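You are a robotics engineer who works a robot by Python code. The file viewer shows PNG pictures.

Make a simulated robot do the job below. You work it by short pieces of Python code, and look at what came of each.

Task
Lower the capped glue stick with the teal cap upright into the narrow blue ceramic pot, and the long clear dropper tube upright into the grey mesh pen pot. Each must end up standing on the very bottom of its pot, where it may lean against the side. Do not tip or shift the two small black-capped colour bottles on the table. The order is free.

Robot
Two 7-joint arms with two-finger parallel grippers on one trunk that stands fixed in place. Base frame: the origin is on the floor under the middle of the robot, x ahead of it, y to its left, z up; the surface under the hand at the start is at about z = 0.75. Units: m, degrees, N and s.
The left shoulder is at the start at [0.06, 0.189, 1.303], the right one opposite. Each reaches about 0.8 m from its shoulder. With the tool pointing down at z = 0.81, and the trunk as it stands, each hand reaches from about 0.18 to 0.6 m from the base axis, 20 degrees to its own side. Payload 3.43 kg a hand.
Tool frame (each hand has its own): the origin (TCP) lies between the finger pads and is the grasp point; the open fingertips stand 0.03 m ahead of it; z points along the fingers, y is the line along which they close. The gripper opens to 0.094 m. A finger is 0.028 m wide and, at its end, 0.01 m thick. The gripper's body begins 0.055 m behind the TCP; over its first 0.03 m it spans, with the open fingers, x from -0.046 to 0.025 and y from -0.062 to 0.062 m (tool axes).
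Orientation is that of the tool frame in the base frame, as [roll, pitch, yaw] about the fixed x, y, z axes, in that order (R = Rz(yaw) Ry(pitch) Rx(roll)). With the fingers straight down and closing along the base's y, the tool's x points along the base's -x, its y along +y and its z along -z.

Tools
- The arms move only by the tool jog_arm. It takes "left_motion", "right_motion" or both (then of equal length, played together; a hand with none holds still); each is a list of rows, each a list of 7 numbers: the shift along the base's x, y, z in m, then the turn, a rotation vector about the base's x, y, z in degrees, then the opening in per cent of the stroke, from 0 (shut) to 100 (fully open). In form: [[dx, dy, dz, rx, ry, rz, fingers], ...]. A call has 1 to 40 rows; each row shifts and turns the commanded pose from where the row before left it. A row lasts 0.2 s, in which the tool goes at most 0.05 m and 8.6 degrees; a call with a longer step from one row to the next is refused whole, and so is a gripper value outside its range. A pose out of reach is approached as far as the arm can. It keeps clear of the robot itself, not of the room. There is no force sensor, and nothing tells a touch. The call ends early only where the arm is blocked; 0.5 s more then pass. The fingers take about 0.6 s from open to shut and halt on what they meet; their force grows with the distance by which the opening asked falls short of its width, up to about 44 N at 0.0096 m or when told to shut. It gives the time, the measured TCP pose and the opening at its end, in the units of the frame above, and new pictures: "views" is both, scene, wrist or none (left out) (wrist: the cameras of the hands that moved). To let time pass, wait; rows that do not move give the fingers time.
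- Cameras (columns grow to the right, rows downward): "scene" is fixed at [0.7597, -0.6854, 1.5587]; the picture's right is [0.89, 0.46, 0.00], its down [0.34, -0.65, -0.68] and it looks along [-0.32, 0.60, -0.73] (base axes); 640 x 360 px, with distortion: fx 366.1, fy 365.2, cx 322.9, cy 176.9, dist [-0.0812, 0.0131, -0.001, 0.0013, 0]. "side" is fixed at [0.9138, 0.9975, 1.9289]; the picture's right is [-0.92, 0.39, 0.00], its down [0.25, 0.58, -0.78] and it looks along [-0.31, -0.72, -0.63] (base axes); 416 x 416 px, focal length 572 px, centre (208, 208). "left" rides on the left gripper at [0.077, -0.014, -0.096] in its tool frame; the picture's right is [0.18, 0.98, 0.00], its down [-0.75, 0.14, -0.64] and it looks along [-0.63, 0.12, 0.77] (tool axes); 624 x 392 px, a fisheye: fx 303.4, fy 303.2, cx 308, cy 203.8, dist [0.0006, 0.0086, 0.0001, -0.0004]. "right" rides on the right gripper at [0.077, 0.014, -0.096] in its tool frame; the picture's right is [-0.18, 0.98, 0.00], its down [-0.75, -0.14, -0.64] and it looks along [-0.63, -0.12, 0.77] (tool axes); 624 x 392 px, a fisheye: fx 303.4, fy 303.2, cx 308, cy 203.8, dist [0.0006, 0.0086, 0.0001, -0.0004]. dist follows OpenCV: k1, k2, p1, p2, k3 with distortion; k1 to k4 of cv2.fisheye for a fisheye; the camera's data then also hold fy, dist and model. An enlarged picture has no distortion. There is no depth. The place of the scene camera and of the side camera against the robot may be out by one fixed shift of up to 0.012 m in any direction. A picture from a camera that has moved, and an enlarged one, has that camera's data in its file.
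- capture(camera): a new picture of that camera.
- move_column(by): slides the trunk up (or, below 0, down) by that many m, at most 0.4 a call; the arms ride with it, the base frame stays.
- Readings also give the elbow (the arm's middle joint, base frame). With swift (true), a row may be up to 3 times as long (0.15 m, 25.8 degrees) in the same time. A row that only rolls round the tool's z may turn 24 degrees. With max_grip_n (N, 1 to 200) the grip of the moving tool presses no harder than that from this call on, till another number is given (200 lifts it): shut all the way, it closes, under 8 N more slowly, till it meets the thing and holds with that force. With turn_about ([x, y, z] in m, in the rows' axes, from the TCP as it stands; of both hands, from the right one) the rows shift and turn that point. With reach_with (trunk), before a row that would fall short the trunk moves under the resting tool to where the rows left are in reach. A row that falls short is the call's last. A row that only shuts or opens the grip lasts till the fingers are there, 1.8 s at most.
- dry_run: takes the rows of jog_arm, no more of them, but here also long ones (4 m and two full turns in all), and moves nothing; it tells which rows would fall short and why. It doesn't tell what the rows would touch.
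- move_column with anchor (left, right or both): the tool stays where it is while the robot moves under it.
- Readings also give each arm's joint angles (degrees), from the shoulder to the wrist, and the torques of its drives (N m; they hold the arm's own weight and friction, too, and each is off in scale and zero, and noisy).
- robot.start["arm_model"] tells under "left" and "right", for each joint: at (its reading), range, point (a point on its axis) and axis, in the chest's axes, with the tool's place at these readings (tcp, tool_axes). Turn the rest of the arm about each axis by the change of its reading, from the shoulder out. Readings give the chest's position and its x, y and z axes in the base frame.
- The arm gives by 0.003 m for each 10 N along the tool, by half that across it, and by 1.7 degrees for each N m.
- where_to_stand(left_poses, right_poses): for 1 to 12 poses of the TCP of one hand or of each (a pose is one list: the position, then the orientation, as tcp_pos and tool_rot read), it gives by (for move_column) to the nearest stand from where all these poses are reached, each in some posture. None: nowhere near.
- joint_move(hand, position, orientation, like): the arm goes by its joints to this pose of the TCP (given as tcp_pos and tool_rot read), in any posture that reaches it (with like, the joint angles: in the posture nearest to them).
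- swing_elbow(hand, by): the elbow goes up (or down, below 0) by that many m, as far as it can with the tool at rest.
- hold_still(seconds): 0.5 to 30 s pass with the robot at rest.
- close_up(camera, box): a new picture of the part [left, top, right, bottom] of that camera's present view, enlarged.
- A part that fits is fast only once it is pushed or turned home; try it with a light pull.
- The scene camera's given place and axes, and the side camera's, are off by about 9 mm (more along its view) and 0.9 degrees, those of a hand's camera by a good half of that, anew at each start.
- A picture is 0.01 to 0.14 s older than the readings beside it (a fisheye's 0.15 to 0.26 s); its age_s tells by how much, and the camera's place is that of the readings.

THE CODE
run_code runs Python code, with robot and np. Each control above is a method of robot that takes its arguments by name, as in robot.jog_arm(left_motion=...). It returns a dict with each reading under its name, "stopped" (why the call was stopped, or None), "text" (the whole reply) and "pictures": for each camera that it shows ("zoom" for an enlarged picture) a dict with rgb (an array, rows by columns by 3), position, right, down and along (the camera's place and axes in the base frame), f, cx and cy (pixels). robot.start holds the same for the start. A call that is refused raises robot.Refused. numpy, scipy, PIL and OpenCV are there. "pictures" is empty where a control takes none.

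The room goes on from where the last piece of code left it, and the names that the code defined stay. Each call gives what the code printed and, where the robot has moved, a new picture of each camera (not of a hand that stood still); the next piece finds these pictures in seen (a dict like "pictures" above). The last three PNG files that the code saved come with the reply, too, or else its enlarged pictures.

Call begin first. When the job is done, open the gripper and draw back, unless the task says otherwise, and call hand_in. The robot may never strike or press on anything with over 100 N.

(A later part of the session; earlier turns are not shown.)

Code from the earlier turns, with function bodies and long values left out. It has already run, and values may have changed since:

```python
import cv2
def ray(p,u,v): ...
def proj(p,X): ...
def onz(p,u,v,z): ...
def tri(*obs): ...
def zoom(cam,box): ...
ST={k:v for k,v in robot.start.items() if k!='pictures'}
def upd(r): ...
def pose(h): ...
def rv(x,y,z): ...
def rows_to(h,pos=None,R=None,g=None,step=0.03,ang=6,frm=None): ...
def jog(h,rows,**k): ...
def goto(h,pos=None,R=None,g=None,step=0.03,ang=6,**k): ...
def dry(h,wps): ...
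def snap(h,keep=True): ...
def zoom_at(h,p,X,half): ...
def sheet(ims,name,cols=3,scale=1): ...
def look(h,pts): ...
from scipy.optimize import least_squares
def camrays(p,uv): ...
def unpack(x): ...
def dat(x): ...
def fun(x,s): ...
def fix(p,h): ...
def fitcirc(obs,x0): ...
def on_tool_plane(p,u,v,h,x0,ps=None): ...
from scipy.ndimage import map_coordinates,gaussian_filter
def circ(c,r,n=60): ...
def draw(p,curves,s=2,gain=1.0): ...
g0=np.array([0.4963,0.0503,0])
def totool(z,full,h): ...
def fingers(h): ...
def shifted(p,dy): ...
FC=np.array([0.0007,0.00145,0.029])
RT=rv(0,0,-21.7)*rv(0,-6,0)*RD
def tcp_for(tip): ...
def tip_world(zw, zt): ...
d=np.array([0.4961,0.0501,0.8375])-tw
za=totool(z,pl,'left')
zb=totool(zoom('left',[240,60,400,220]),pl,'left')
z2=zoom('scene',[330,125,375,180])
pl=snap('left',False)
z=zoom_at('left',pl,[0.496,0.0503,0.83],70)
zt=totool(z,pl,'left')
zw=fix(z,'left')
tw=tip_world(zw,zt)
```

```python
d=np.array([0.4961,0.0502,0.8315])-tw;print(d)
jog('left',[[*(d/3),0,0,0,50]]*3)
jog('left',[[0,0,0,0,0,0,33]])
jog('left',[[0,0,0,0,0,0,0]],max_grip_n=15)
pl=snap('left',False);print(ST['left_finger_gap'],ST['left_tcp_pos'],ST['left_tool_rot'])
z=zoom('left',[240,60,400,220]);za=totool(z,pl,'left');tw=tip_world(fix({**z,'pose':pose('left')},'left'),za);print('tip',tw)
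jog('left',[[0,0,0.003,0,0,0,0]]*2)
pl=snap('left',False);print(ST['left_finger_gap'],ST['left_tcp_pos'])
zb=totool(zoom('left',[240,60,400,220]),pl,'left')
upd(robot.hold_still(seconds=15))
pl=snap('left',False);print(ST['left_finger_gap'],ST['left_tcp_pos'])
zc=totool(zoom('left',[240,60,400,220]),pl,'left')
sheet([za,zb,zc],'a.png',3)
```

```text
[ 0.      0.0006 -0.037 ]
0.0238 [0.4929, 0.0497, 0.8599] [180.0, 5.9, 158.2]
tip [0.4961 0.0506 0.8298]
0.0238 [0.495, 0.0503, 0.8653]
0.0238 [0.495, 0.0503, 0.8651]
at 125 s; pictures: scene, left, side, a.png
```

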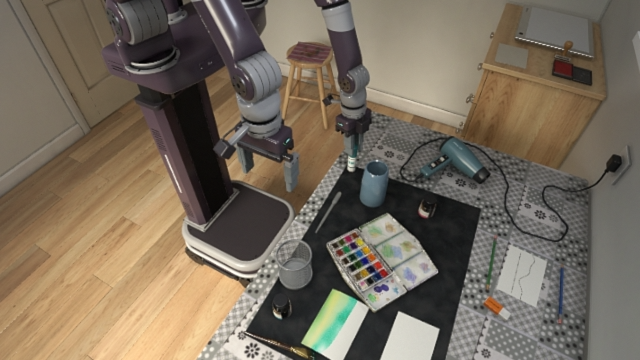

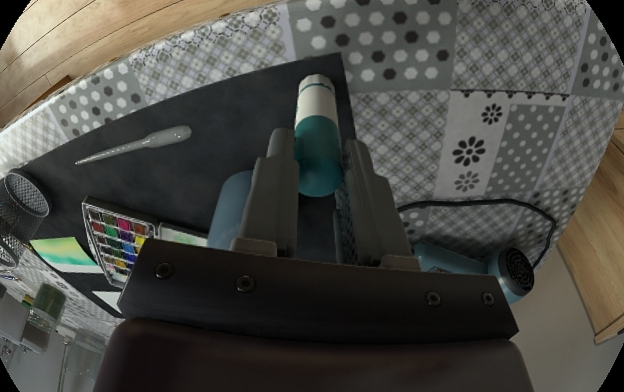

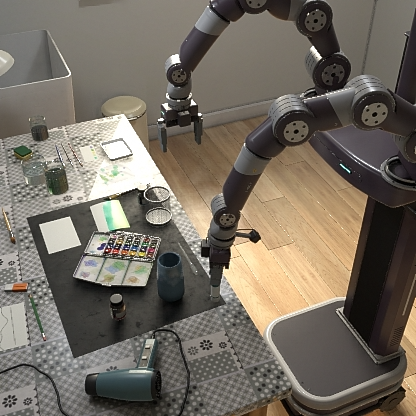

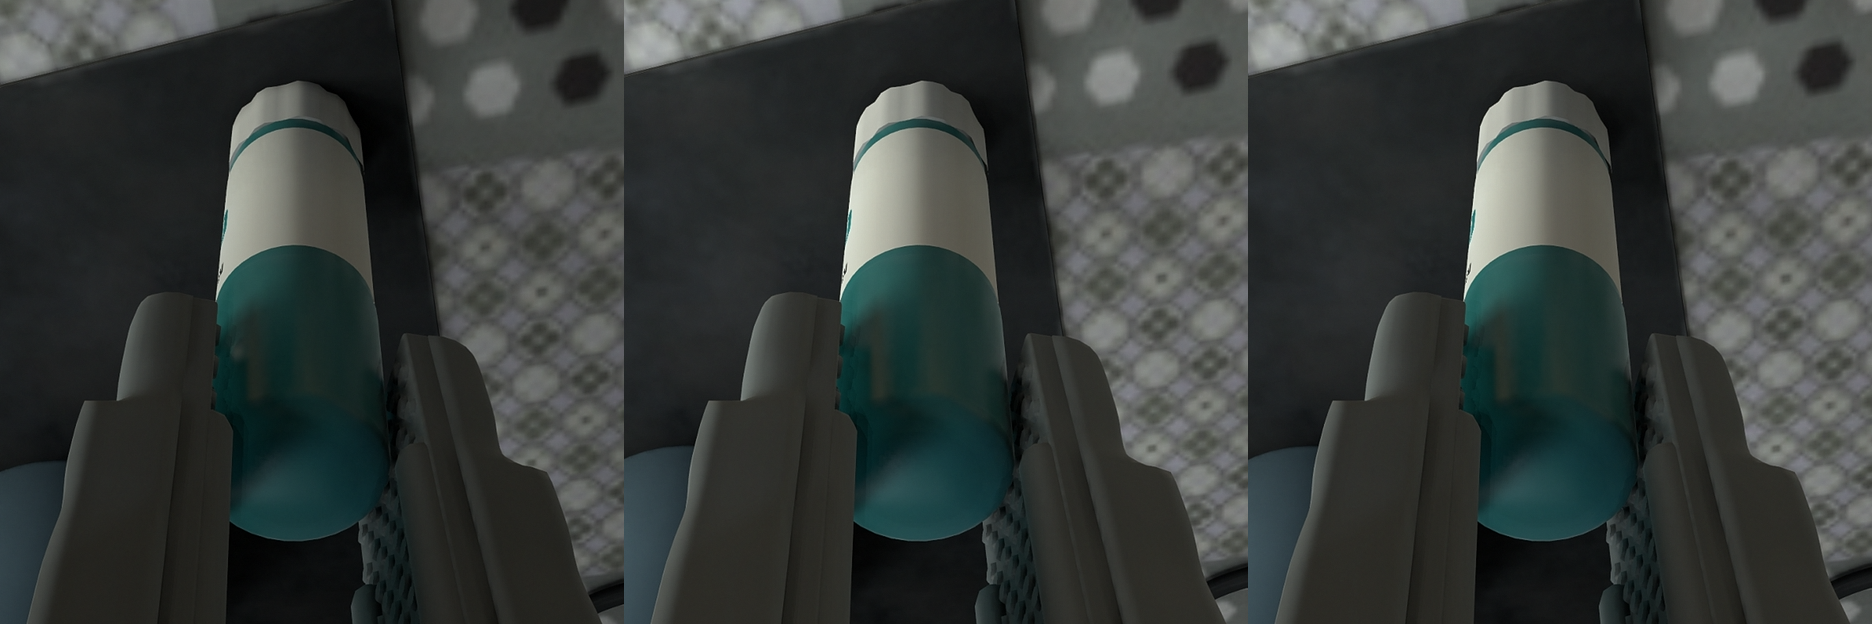

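```python
goto('left',tcp_for([0.496,0.05,0.975]),RT,step=0.012)
print(ST['left_finger_gap'])
if ST['left_finger_gap']>0.022:
    goto('left',tcp_for([0.5957,-0.0243,0.975]),RT,step=0.01)
    print(ST['left_joint angles'],ST['chest position'])
    pl=snap('left',False)
    zb=totool(zoom('left',[230,40,410,220]),pl,'left')
    z2=zoom('scene',[345,110,405,185]);z3=zoom('side',[140,200,210,290])
    sheet([zb,z2,z3],'a.png',3)
```

```text
left [0.4919, 0.053, 1.0042] [180.0, 6.0, 158.2] 0.0238
0.0238
left [0.5938, -0.0248, 1.0036] [180.0, 6.2, 158.1] 0.0238
[-21.8, 63.1, 12.6, 48.2, 0.0, 49.7, 0.0] [0.0029, -0.0017, 1.2532]
at 131 s; pictures: scene, left, side, a.png
```

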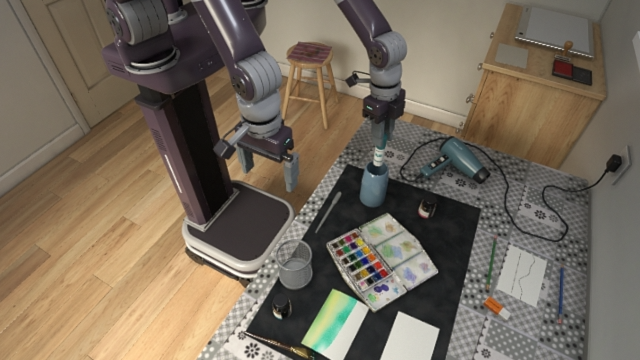

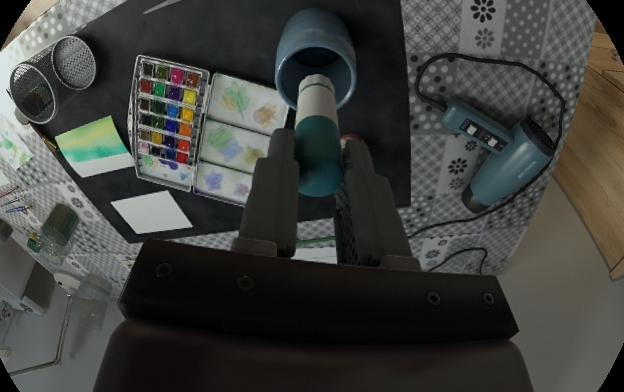

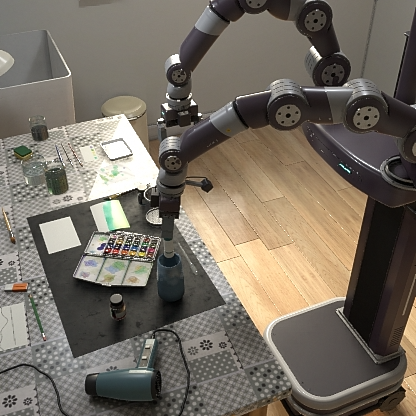

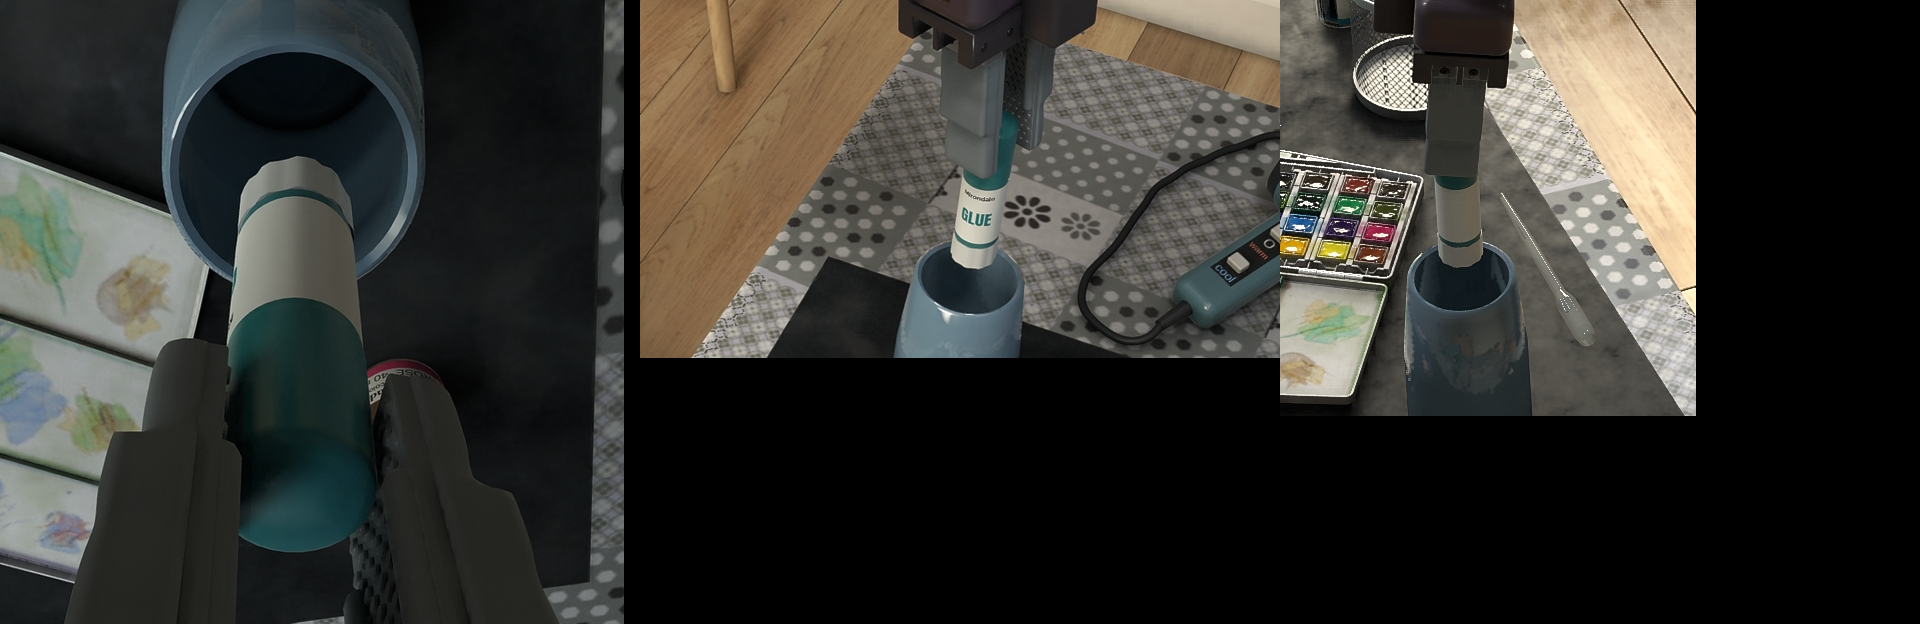

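```python
RIM=np.array([0.5957,-0.0243,0.8757])
def rimfit(name='a.png',show=True):
    pl=snap('left',False)
    z=zoom_at('left',pl,RIM,72);zt=totool(z,pl,'left');zw=fix(z,'left')
    g=gaussian_filter(zw['rgb'].astype(float).mean(2),0.8);c=RIM.copy()
    for it,wd in enumerate((0.0025,0.0012,0.0008)):
        pts_=[]
        for a in np.linspace(0,2*np.pi,120,endpoint=False):
            rr=np.linspace(0.0271-wd,0.0271+min(wd,0.0016),61)
            uv=proj(zw,c+np.stack([rr*np.cos(a),rr*np.sin(a),0*rr],1))
            if uv.min()<0 or uv.max()>622: continue
            gg=np.gradient(map_coordinates(g,[uv[:,1],uv[:,0]],order=1));k=gg.argmax()
            col=zw['rgb'][int(uv[min(k+8,60),1]),int(uv[min(k+8,60),0])].astype(int)
            if gg[k]>0.3 and 1<k<59 and col[2]>col[0]+8 and col[2]>col[1]+3: pts_.append(uv[k])
        D=camrays(zw,np.array(pts_));o=zw['position']
        def f(x):
            X=o+D*((x[2]-o[2])/D[:,2])[:,None];return np.r_[np.hypot(X[:,0]-x[0],X[:,1]-x[1])-0.0271,(x[2]-RIM[2])*0.02]
        s=least_squares(f,c,loss='cauchy',f_scale=0.0001,x_scale=0.001);c=s.x
    tw=tip_world(zw,zt);ax=RT.apply([0,0,1])
    cross=tw+ax*(c[2]-tw[2])/ax[2] if tw[2]<c[2] else tw
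    off=(cross-c)[:2]
    print('rim',c,len(pts_),np.median(abs(s.fun)).round(5),'tip above rim mm',round((tw[2]-c[2])*1000,1),'finger offset mm',(off*1000).round(2),'gap',ST['left_finger_gap'],ST['left_tool_rot'])
    im=draw(zw,[circ(c,0.0271)],s=1.5,gain=1.5)
    if show: sheet([im],name,1)
    return off,tw[2]-c[2],im
goto('left',tcp_for([0.5957,-0.0243,0.889]),RT,step=0.008)
off,hh,im=rimfit()
```

```text
left [0.5926, -0.0268, 0.921] [179.9, 6.1, 158.2] 0.0238
rim [ 0.5946 -0.0237  0.8761] 51 3e-05 tip above rim mm 15.5 finger offset mm [ 0.36 -4.16] gap 0.0238 [179.9, 6.1, 158.2]
at 134 s; pictures: scene, left, side, a.png
```

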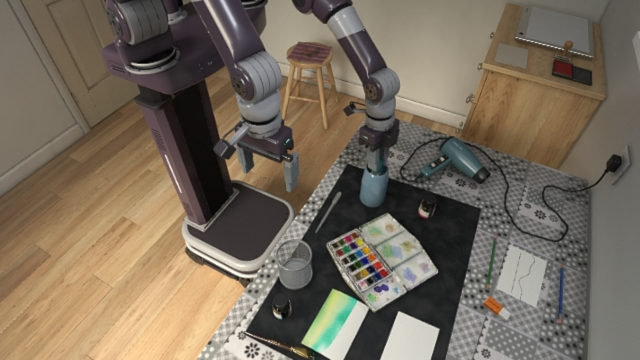

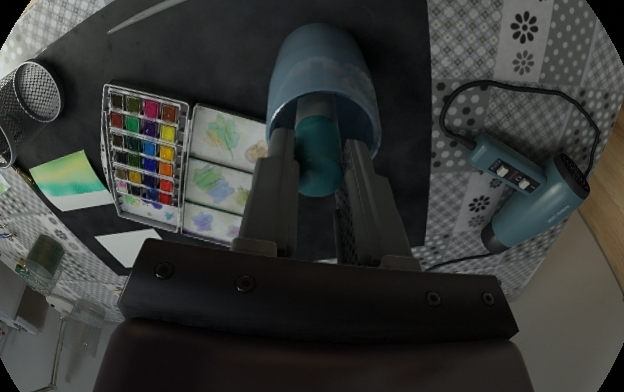

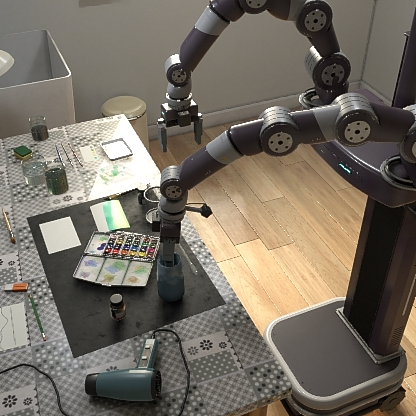

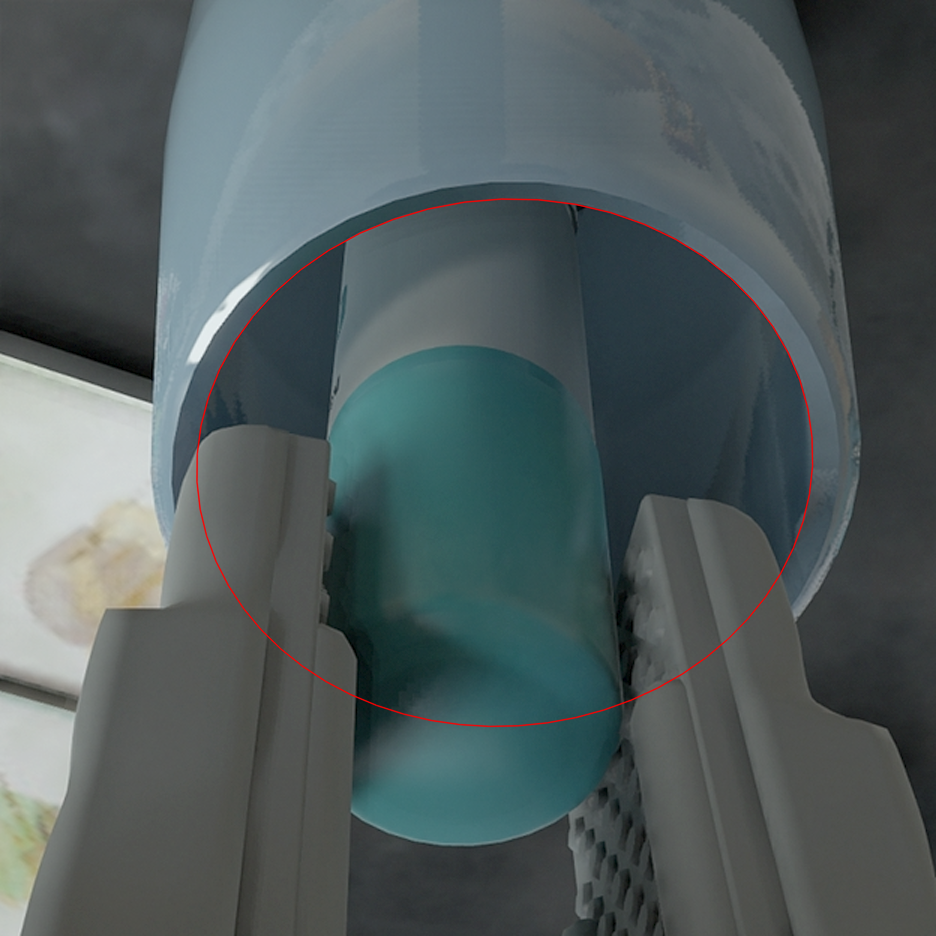

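```python
for k in range(3):
    dz=-(hh-0.006)*(0.6 if k==0 else 1)
    jog('left',[[-off[0]/2,-off[1]/2,dz/2,0,0,0,0]]*2)
    off,hh,im=rimfit();print(ST['left_tcp_pos'],ST['chest position'])
```

```text
rim [ 0.5946 -0.0244  0.8765] 56 2e-05 tip above rim mm 9.7 finger offset mm [0.12 0.5 ] gap 0.0238 [179.9, 6.1, 158.2]
[0.5917, -0.0231, 0.9154] [0.0028, -0.0016, 1.2532]
rim [ 0.5921 -0.0227  0.8811] 52 0.00012 tip above rim mm 1.3 finger offset mm [3.4  1.33] gap 0.0238 [179.9, 6.1, 158.2]
[0.5915, -0.0224, 0.9105] [0.0028, -0.0016, 1.2532]
rim [ 0.595  -0.0241  0.8756] 41 2e-05 tip above rim mm 10.4 finger offset mm [-3.43 -1.1 ] gap 0.0238 [179.9, 6.1, 158.2]
[0.5881, -0.0245, 0.9147] [0.0027, -0.0016, 1.2532]
at 138 s; pictures: scene, left, side, a.png
```

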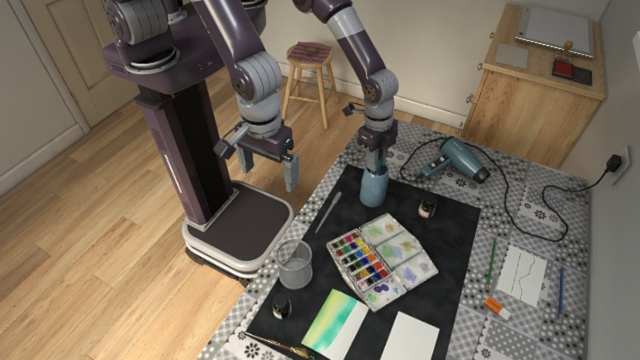

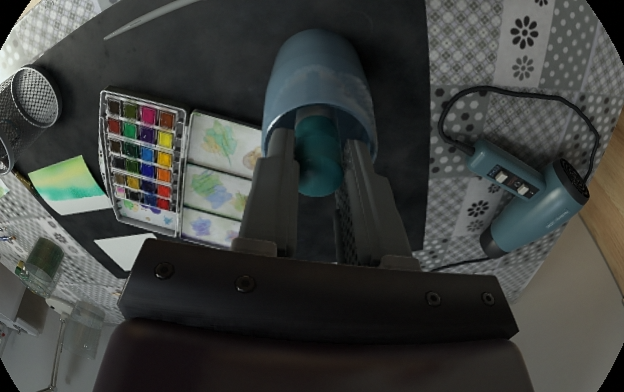

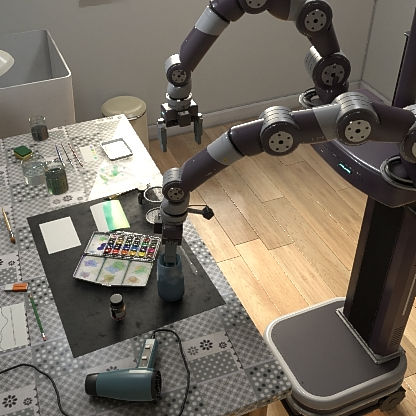

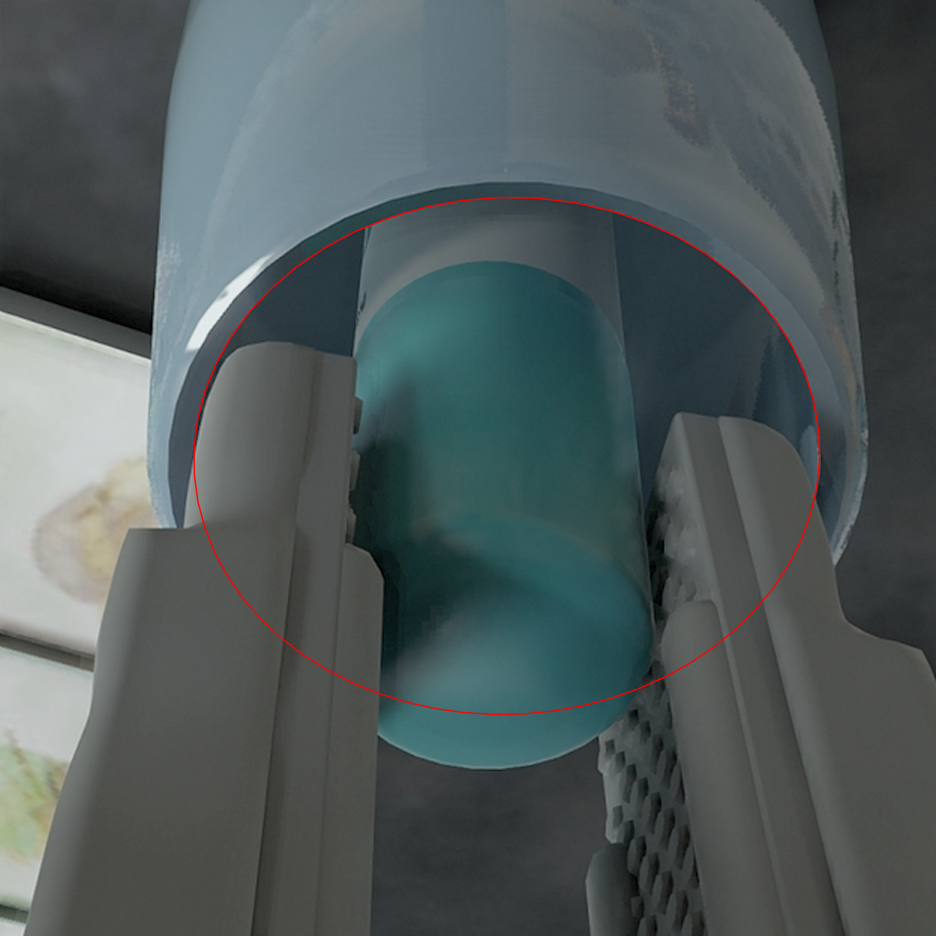

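```python
RIM=np.array([0.5947,-0.0241,0.8760])
def rimfit(name='a.png',show=True,span=100):
    pl=snap('left',False)
    z=zoom_at('left',pl,RIM,72);zt=totool(z,pl,'left');zw=fix(z,'left')
    rgb=zw['rgb'].astype(float);g=gaussian_filter(rgb.mean(2),0.8)
    blue=gaussian_filter(rgb[...,2]-rgb[...,0],1.5)>6
    blue&=gaussian_filter(rgb[...,2]-rgb[...,1],1.5)>1
    a0=np.arctan2(*(zw['position']-RIM)[[1,0]])
    A=a0+np.radians(np.linspace(-span,span,101));U=np.stack([np.cos(A),np.sin(A),0*A],1)
    def samp(im,X):
        uv=proj(zw,X);return map_coordinates(im,[uv[:,1],uv[:,0]],order=1,mode='nearest')
    bl=blue.astype(float);best=(-1e9,None)
    for dx in np.arange(-0.003,0.0031,0.0002):
        for dy in np.arange(-0.003,0.0031,0.0002):
            c=RIM+[dx,dy,0]
            sc=(np.clip(samp(g,c+U*0.0275)-samp(g,c+U*0.0267),-8,8)*samp(bl,c+U*0.0276)*samp(bl,c+U*0.0265)).sum()
            if sc>best[0]:best=(sc,c)
    c=best[1]
    for wd in(0.0007,0.0004):
        pts_=[]
        for u in U:
            X=c+np.linspace(0.0271-wd,0.0271+wd,41)[:,None]*u
            gg=np.gradient(samp(g,X));k=gg.argmax()
            if gg[k]>0.15 and 1<k<39 and samp(bl,c+np.array([0.0263,0.0271,0.028])[:,None]*u).min()>0.5: pts_.append(proj(zw,X[k])[0])
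        D=camrays(zw,np.array(pts_));o=zw['position']
        def f(x):
            X=o+D*((x[2]-o[2])/D[:,2])[:,None];return np.r_[np.hypot(X[:,0]-x[0],X[:,1]-x[1])-0.0271,(x[2]-RIM[2])*0.05]
        s=least_squares(f,c,loss='cauchy',f_scale=0.0001,x_scale=0.001);c=s.x
    tw=tip_world(zw,zt);ax=RT.apply([0,0,1])
    cross=tw+ax*(c[2]-tw[2])/ax[2] if tw[2]<c[2] else tw
    off=(cross-c)[:2]
    print('rim',c,len(pts_),np.median(abs(s.fun)).round(5),'tip above rim mm',round((tw[2]-c[2])*1000,1),'finger offset mm',(off*1000).round(2),'gap',ST['left_finger_gap'],ST['left_tcp_pos'])
    im=draw(zw,[circ(c,0.0271)],s=1.5,gain=1.5)
    if show: sheet([im],name,1)
    return off,tw[2]-c[2],im
off,hh,im=rimfit()
jog('left',[[-off[0]/2,-off[1]/2,-(hh-0.004)/2,0,0,0,0]]*2)
off,hh,im=rimfit()
z2=zoom('scene',[350,130,400,185]);z3=zoom('side',[145,215,200,280])
sheet([z2,z3],'b.png',2,1.5)
```

```text
rim [ 0.5916 -0.0247  0.8803] 71 9e-05 tip above rim mm 5.7 finger offset mm [-0.04 -0.52] gap 0.0238 [0.5881, -0.0245, 0.9147]
rim [ 0.5919 -0.0236  0.8802] 66 7e-05 tip above rim mm 4.6 finger offset mm [-0.35  0.58] gap 0.0238 [0.588, -0.0222, 0.9138]
at 140 s; pictures: scene, side, a.png, b.png
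```

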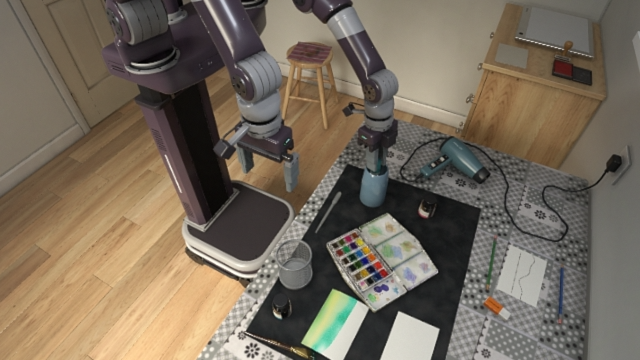

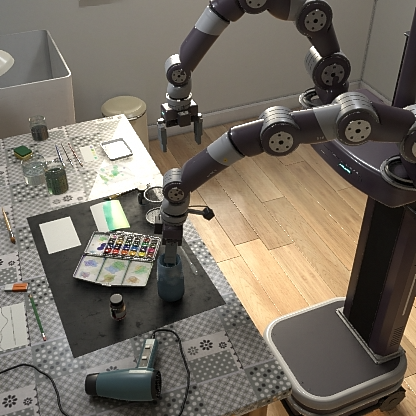

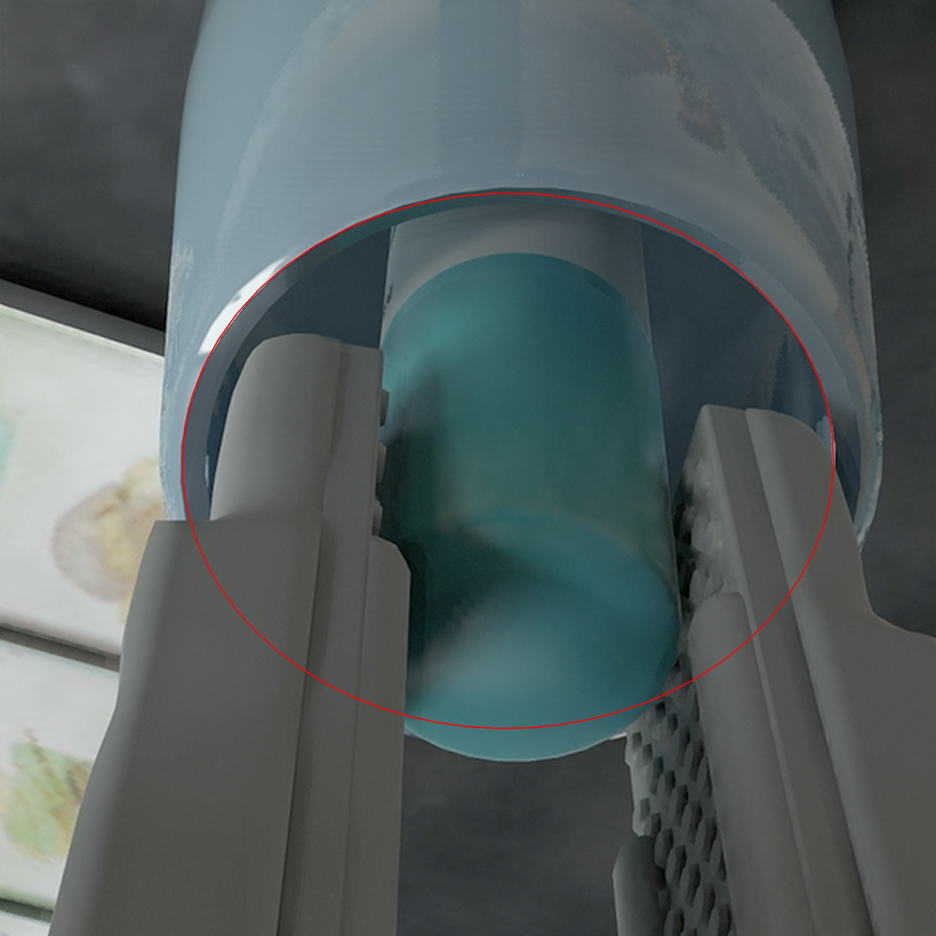

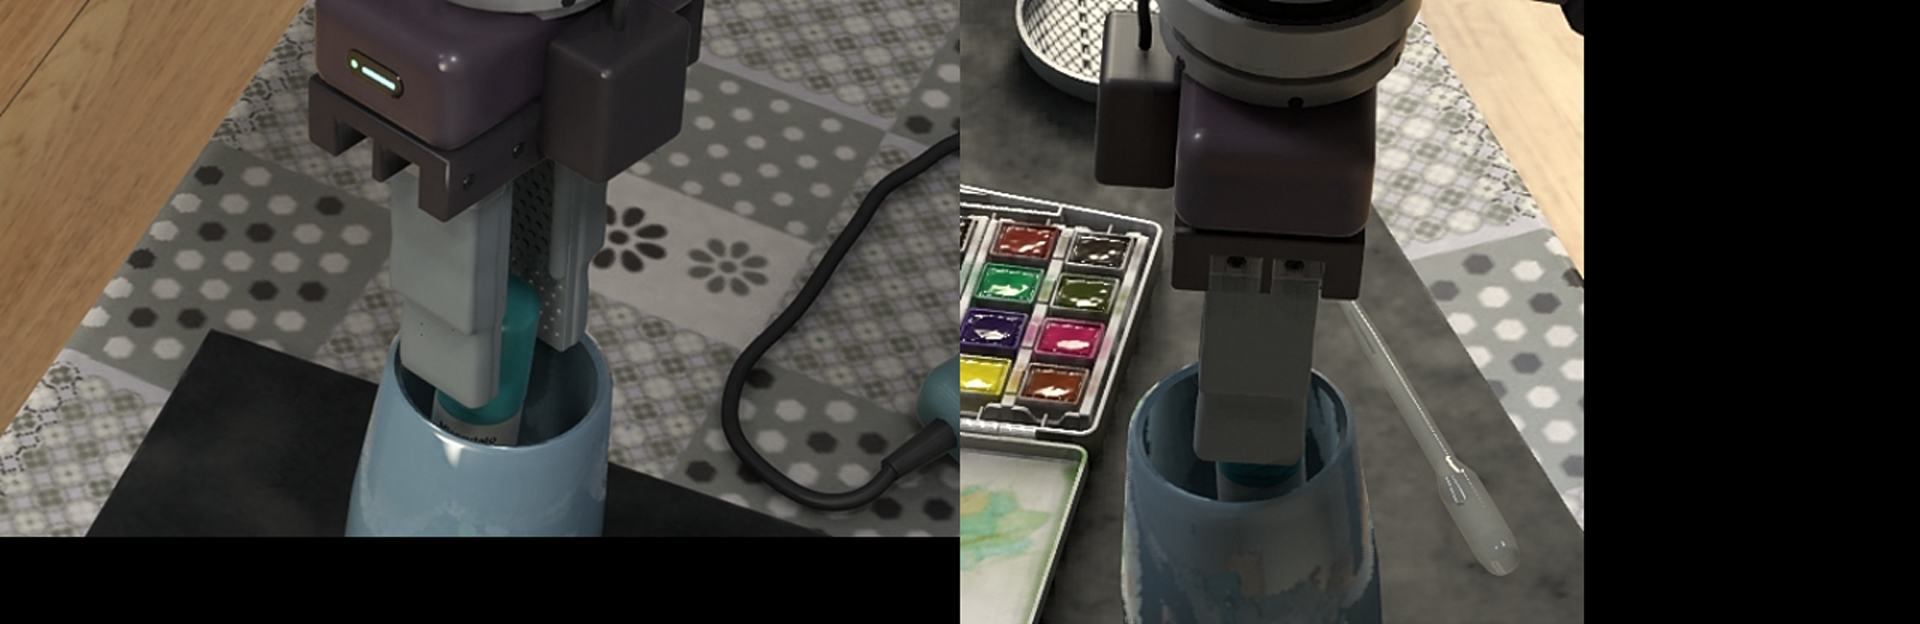

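```python
def rimfit(name='a.png',show=True,span=95):
    pl=snap('left',False)
    z=zoom_at('left',pl,RIM,72);zt=totool(z,pl,'left');zw=fix(z,'left')
    rgb=gaussian_filter(zw['rgb'].astype(float),(0.8,0.8,0))
    a0=np.arctan2(*(zw['position']-RIM)[[1,0]])
    A=a0+np.radians(np.linspace(-span,span,101));U=np.stack([np.cos(A),np.sin(A),0*A],1)
    def samp(X):
        uv=proj(zw,X);return np.stack([map_coordinates(rgb[...,k],[uv[:,1],uv[:,0]],order=1,mode='nearest') for k in range(3)],1)
    def edge(c,r,w=0.0002):
        a,b=samp(c+U*(r+w)),samp(c+U*(r-w))
        return np.clip(np.linalg.norm(a-b,axis=1),0,14)*(a[:,2]-a[:,0]>6)
    res_=[]
    for dz in(-0.001,0,0.001):
      for dx in np.arange(-0.003,0.0031,0.0002):
        for dy in np.arange(-0.002,0.0021,0.0002):
            c=RIM+[dx,dy,dz];res_.append((edge(c,0.0271).sum(),*c))
    c=np.array(max(res_)[1:])
    for wd in(0.0005,0.0003):
        pts_=[]
        for u in U:
            X=c+np.linspace(0.0271-wd,0.0271+wd,31)[:,None]*u;S=samp(X)
            gg=np.linalg.norm(np.gradient(S,axis=0),axis=1);k=gg.argmax()
            if gg[k]>0.3 and 1<k<29 and S[-1,2]-S[-1,0]>6: pts_.append(proj(zw,X[k])[0])
        D=camrays(zw,np.array(pts_));o=zw['position']
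        def f(x):
            X=o+D*((x[2]-o[2])/D[:,2])[:,None];return np.r_[np.hypot(X[:,0]-x[0],X[:,1]-x[1])-0.0271,(x[2]-RIM[2])*0.05]
        s=least_squares(f,c,loss='cauchy',f_scale=0.0001,x_scale=0.001);c=s.x
    tw=tip_world(zw,zt);ax=RT.apply([0,0,1])
    cross=tw+ax*(c[2]-tw[2])/ax[2] if tw[2]<c[2] else tw
    off=(cross-c)[:2]
    print('rim',c,len(pts_),np.median(abs(s.fun)).round(5),'tip above rim mm',round((tw[2]-c[2])*1000,1),'finger offset mm',(off*1000).round(2),'gap',ST['left_finger_gap'],ST['left_tcp_pos'])
    im=draw(zw,[circ(c,0.0271)],s=1.5,gain=1.5)
    if show: sheet([im],name,1)
    return off,tw[2]-c[2],im,c
off,hh,im1,c=rimfit()
if abs(c[2]-0.876)<0.002:
    jog('left',[[-off[0]/2,-off[1]/2,-(hh-0.004)/2,0,0,0,0]]*2)
    off,hh,im,c=rimfit();sheet([im1,im],'a.png',2)
z2=zoom('scene',[350,130,400,185]);z3=zoom('side',[145,215,200,280])
sheet([z2,z3],'b.png',2,1.5)
```

```text
rim [ 0.5953 -0.0231  0.8755] 93 3e-05 tip above rim mm 9.2 finger offset mm [-3.78  0.08] gap 0.0238 [0.588, -0.0222, 0.9138]
rim [ 0.5944 -0.0234  0.8758] 96 2e-05 tip above rim mm 3.8 finger offset mm [0.25 0.22] gap 0.0238 [0.5917, -0.0238, 0.908]
at 142 s; pictures: scene, left, side, a.png, b.png
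```

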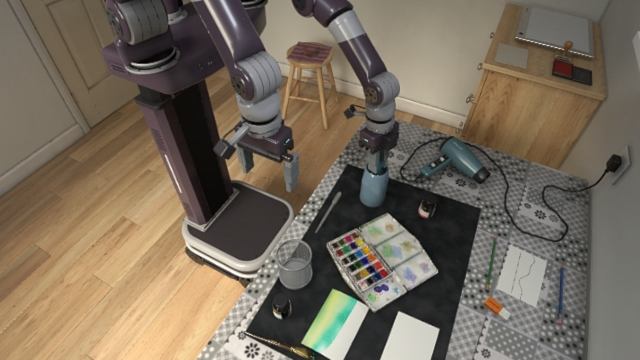

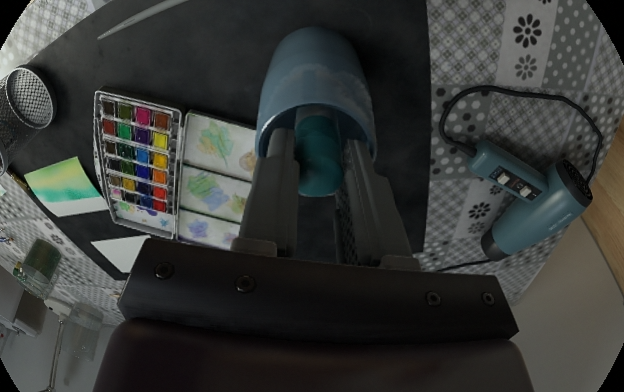

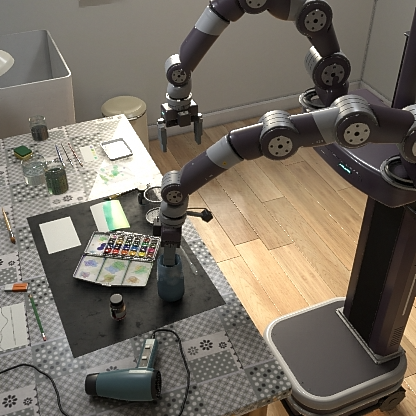

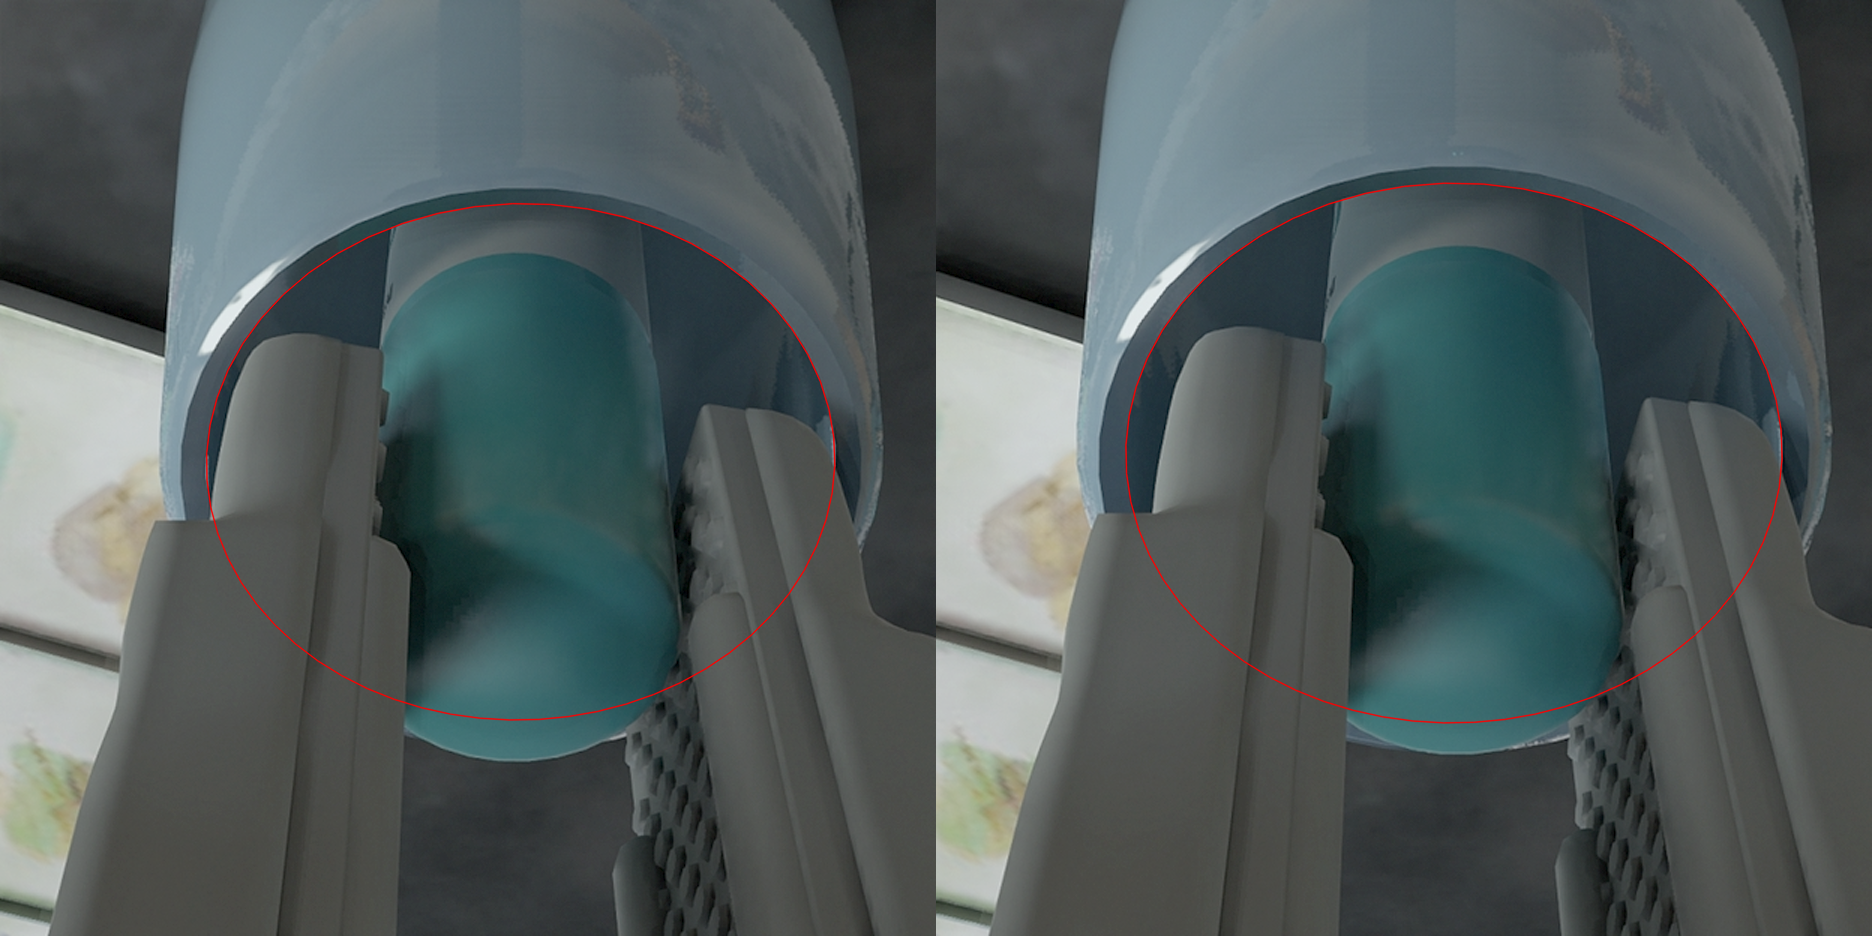

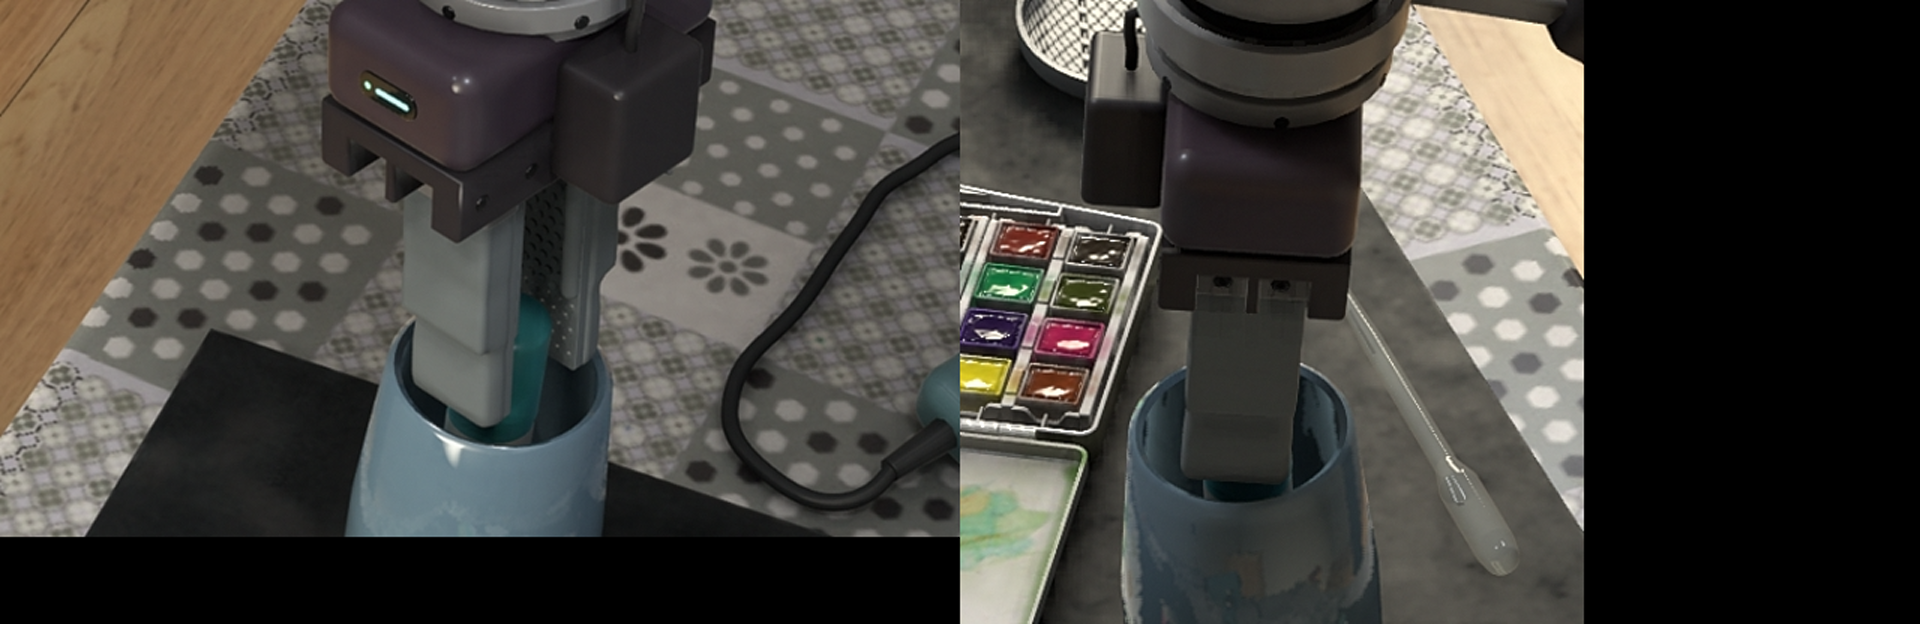

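```python
ref=zoom('scene',[350,160,400,215])['rgb']
def potshift():
    cur=zoom('scene',[350,160,400,215])['rgb']
    a=cv2.cvtColor(ref,cv2.COLOR_RGB2GRAY).astype(np.float32);b=cv2.cvtColor(cur,cv2.COLOR_RGB2GRAY).astype(np.float32)
    return cur,np.abs(gaussian_filter(a-b,1.5))
ax=RT.apply([0,0,1]);axd=ax/-ax[2]
jog('left',[[-off[0]/2,-off[1]/2,-0.002,0,0,0,0]]*2)
off,hh,im1,c=rimfit()
if np.linalg.norm(off)<0.0008 and abs(c[2]-0.876)<0.002:
    d=axd*0.005-np.r_[off,0]
    jog('left',[[*(d/4),0,0,0,0]]*4)
    off,hh,im,c=rimfit();sheet([im1,im],'a.png',2)
cur,df=potshift()
sheet([ref,cur,np.repeat(np.clip(df*8,0,255).astype(np.uint8)[...,None],3,2)],'b.png',3)
print(ST['left_joint torques'])
```

```text
rim [ 0.5944 -0.0235  0.8752] 94 2e-05 tip above rim mm -0.2 finger offset mm [ 0.24 -0.69] gap 0.0238 [0.591, -0.0239, 0.9051]
rim [ 0.5952 -0.0231  0.876 ] 86 2e-05 tip above rim mm -5.5 finger offset mm [0.39 0.45] gap 0.0237 [0.5926, -0.0235, 0.9001]
[0.6, -13.02, -7.61, -6.68, -0.07, -0.27, 0.06]
at 145 s; pictures: scene, left, side, a.png, b.png
```

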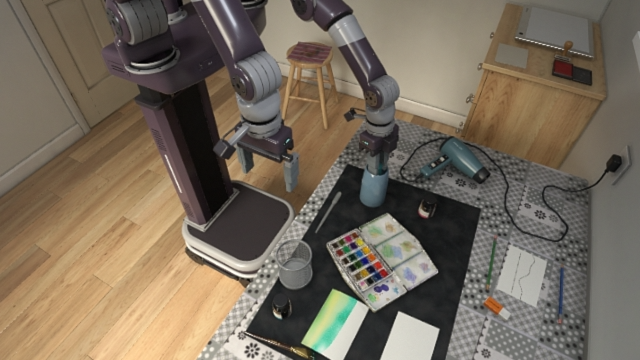

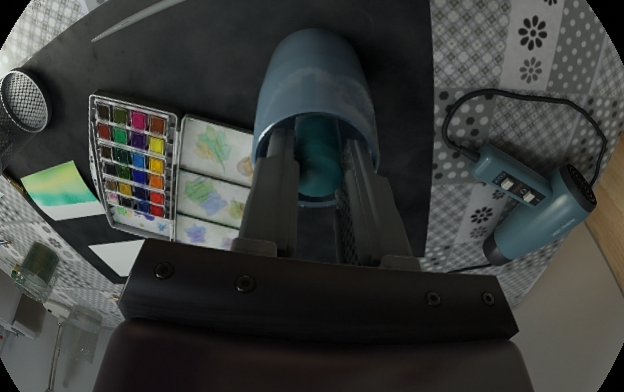

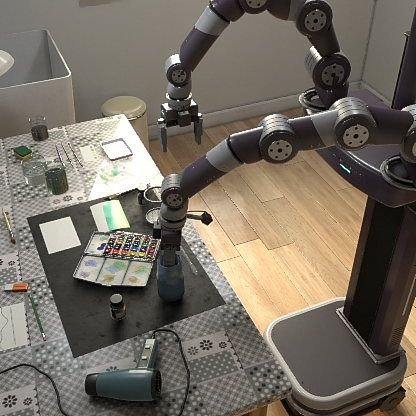

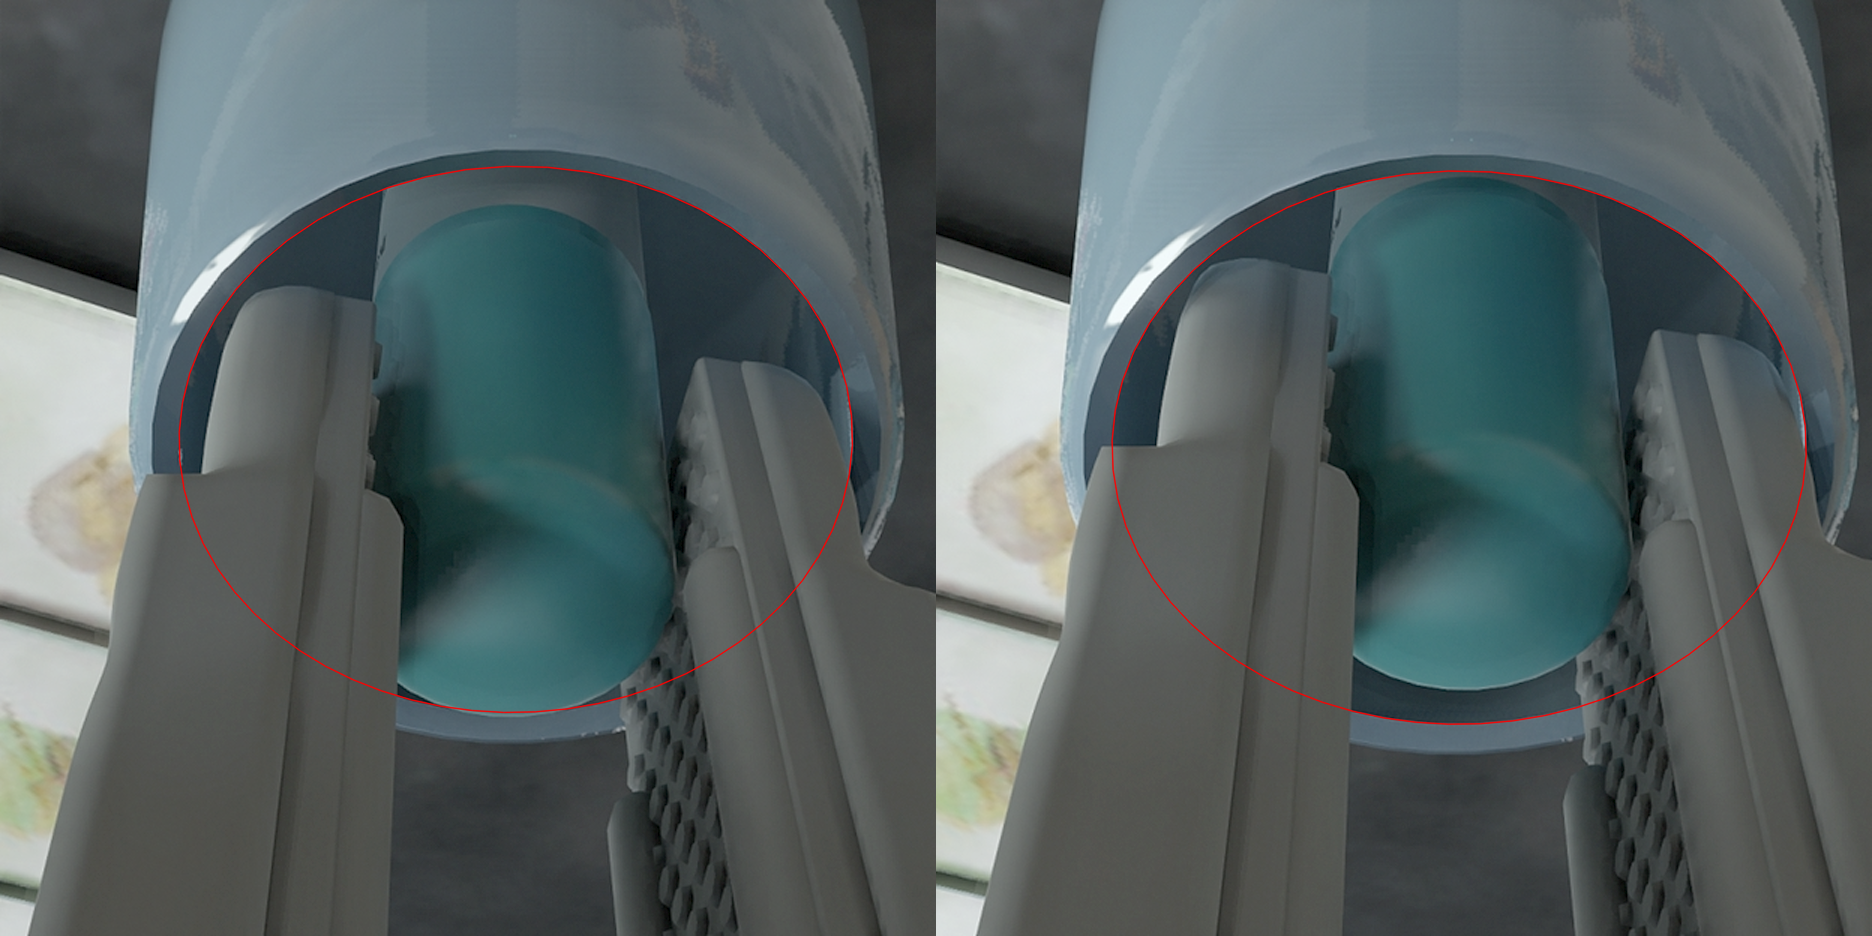

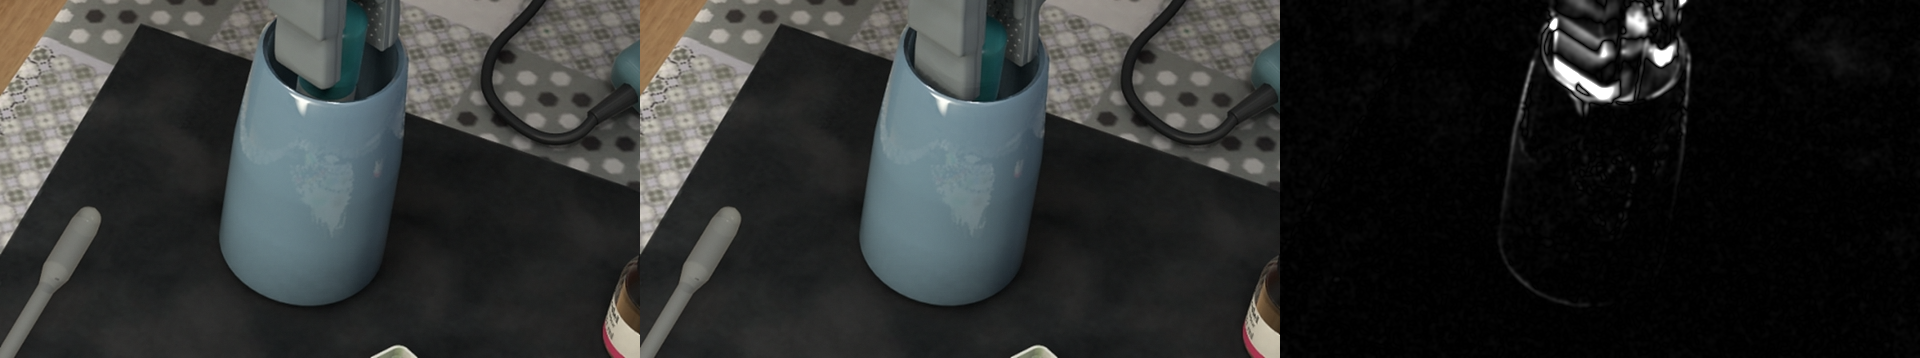

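```python
ims=[]
for k in range(4):
    h0=hh;dd=0.0043
    d=axd*dd-np.r_[off*0.7,0]
    jog('left',[[*(d/3),0,0,0,0]]*3)
    off,hh,im,c=rimfit(show=False);ims.append(im);print(ST['left_joint torques'])
    if (h0-hh)<dd-0.0015 or np.linalg.norm(off)>0.0012 or abs(c[2]-0.876)>0.002: print('check');break
sheet(ims[-2:],'a.png',2)
cur,df=potshift()
sheet([ref,cur,np.repeat(np.clip(df*8,0,255).astype(np.uint8)[...,None],3,2)],'b.png',3)
```

```text
rim [ 0.5955 -0.023   0.8767] 82 3e-05 tip above rim mm -9.7 finger offset mm [-0.39  0.21] gap 0.0238 [0.5922, -0.0228, 0.896]
[0.29, -13.36, -7.77, -6.56, 0.01, -0.16, 0.07]
rim [ 0.591  -0.0242  0.8795] 66 6e-05 tip above rim mm -17.4 finger offset mm [2.84 0.45] gap 0.0237 [0.5936, -0.0242, 0.8925]
[0.12, -13.12, -7.31, -6.76, 0.12, -0.26, 0.07]
check
at 147 s; pictures: scene, left, side, a.png, b.png
```

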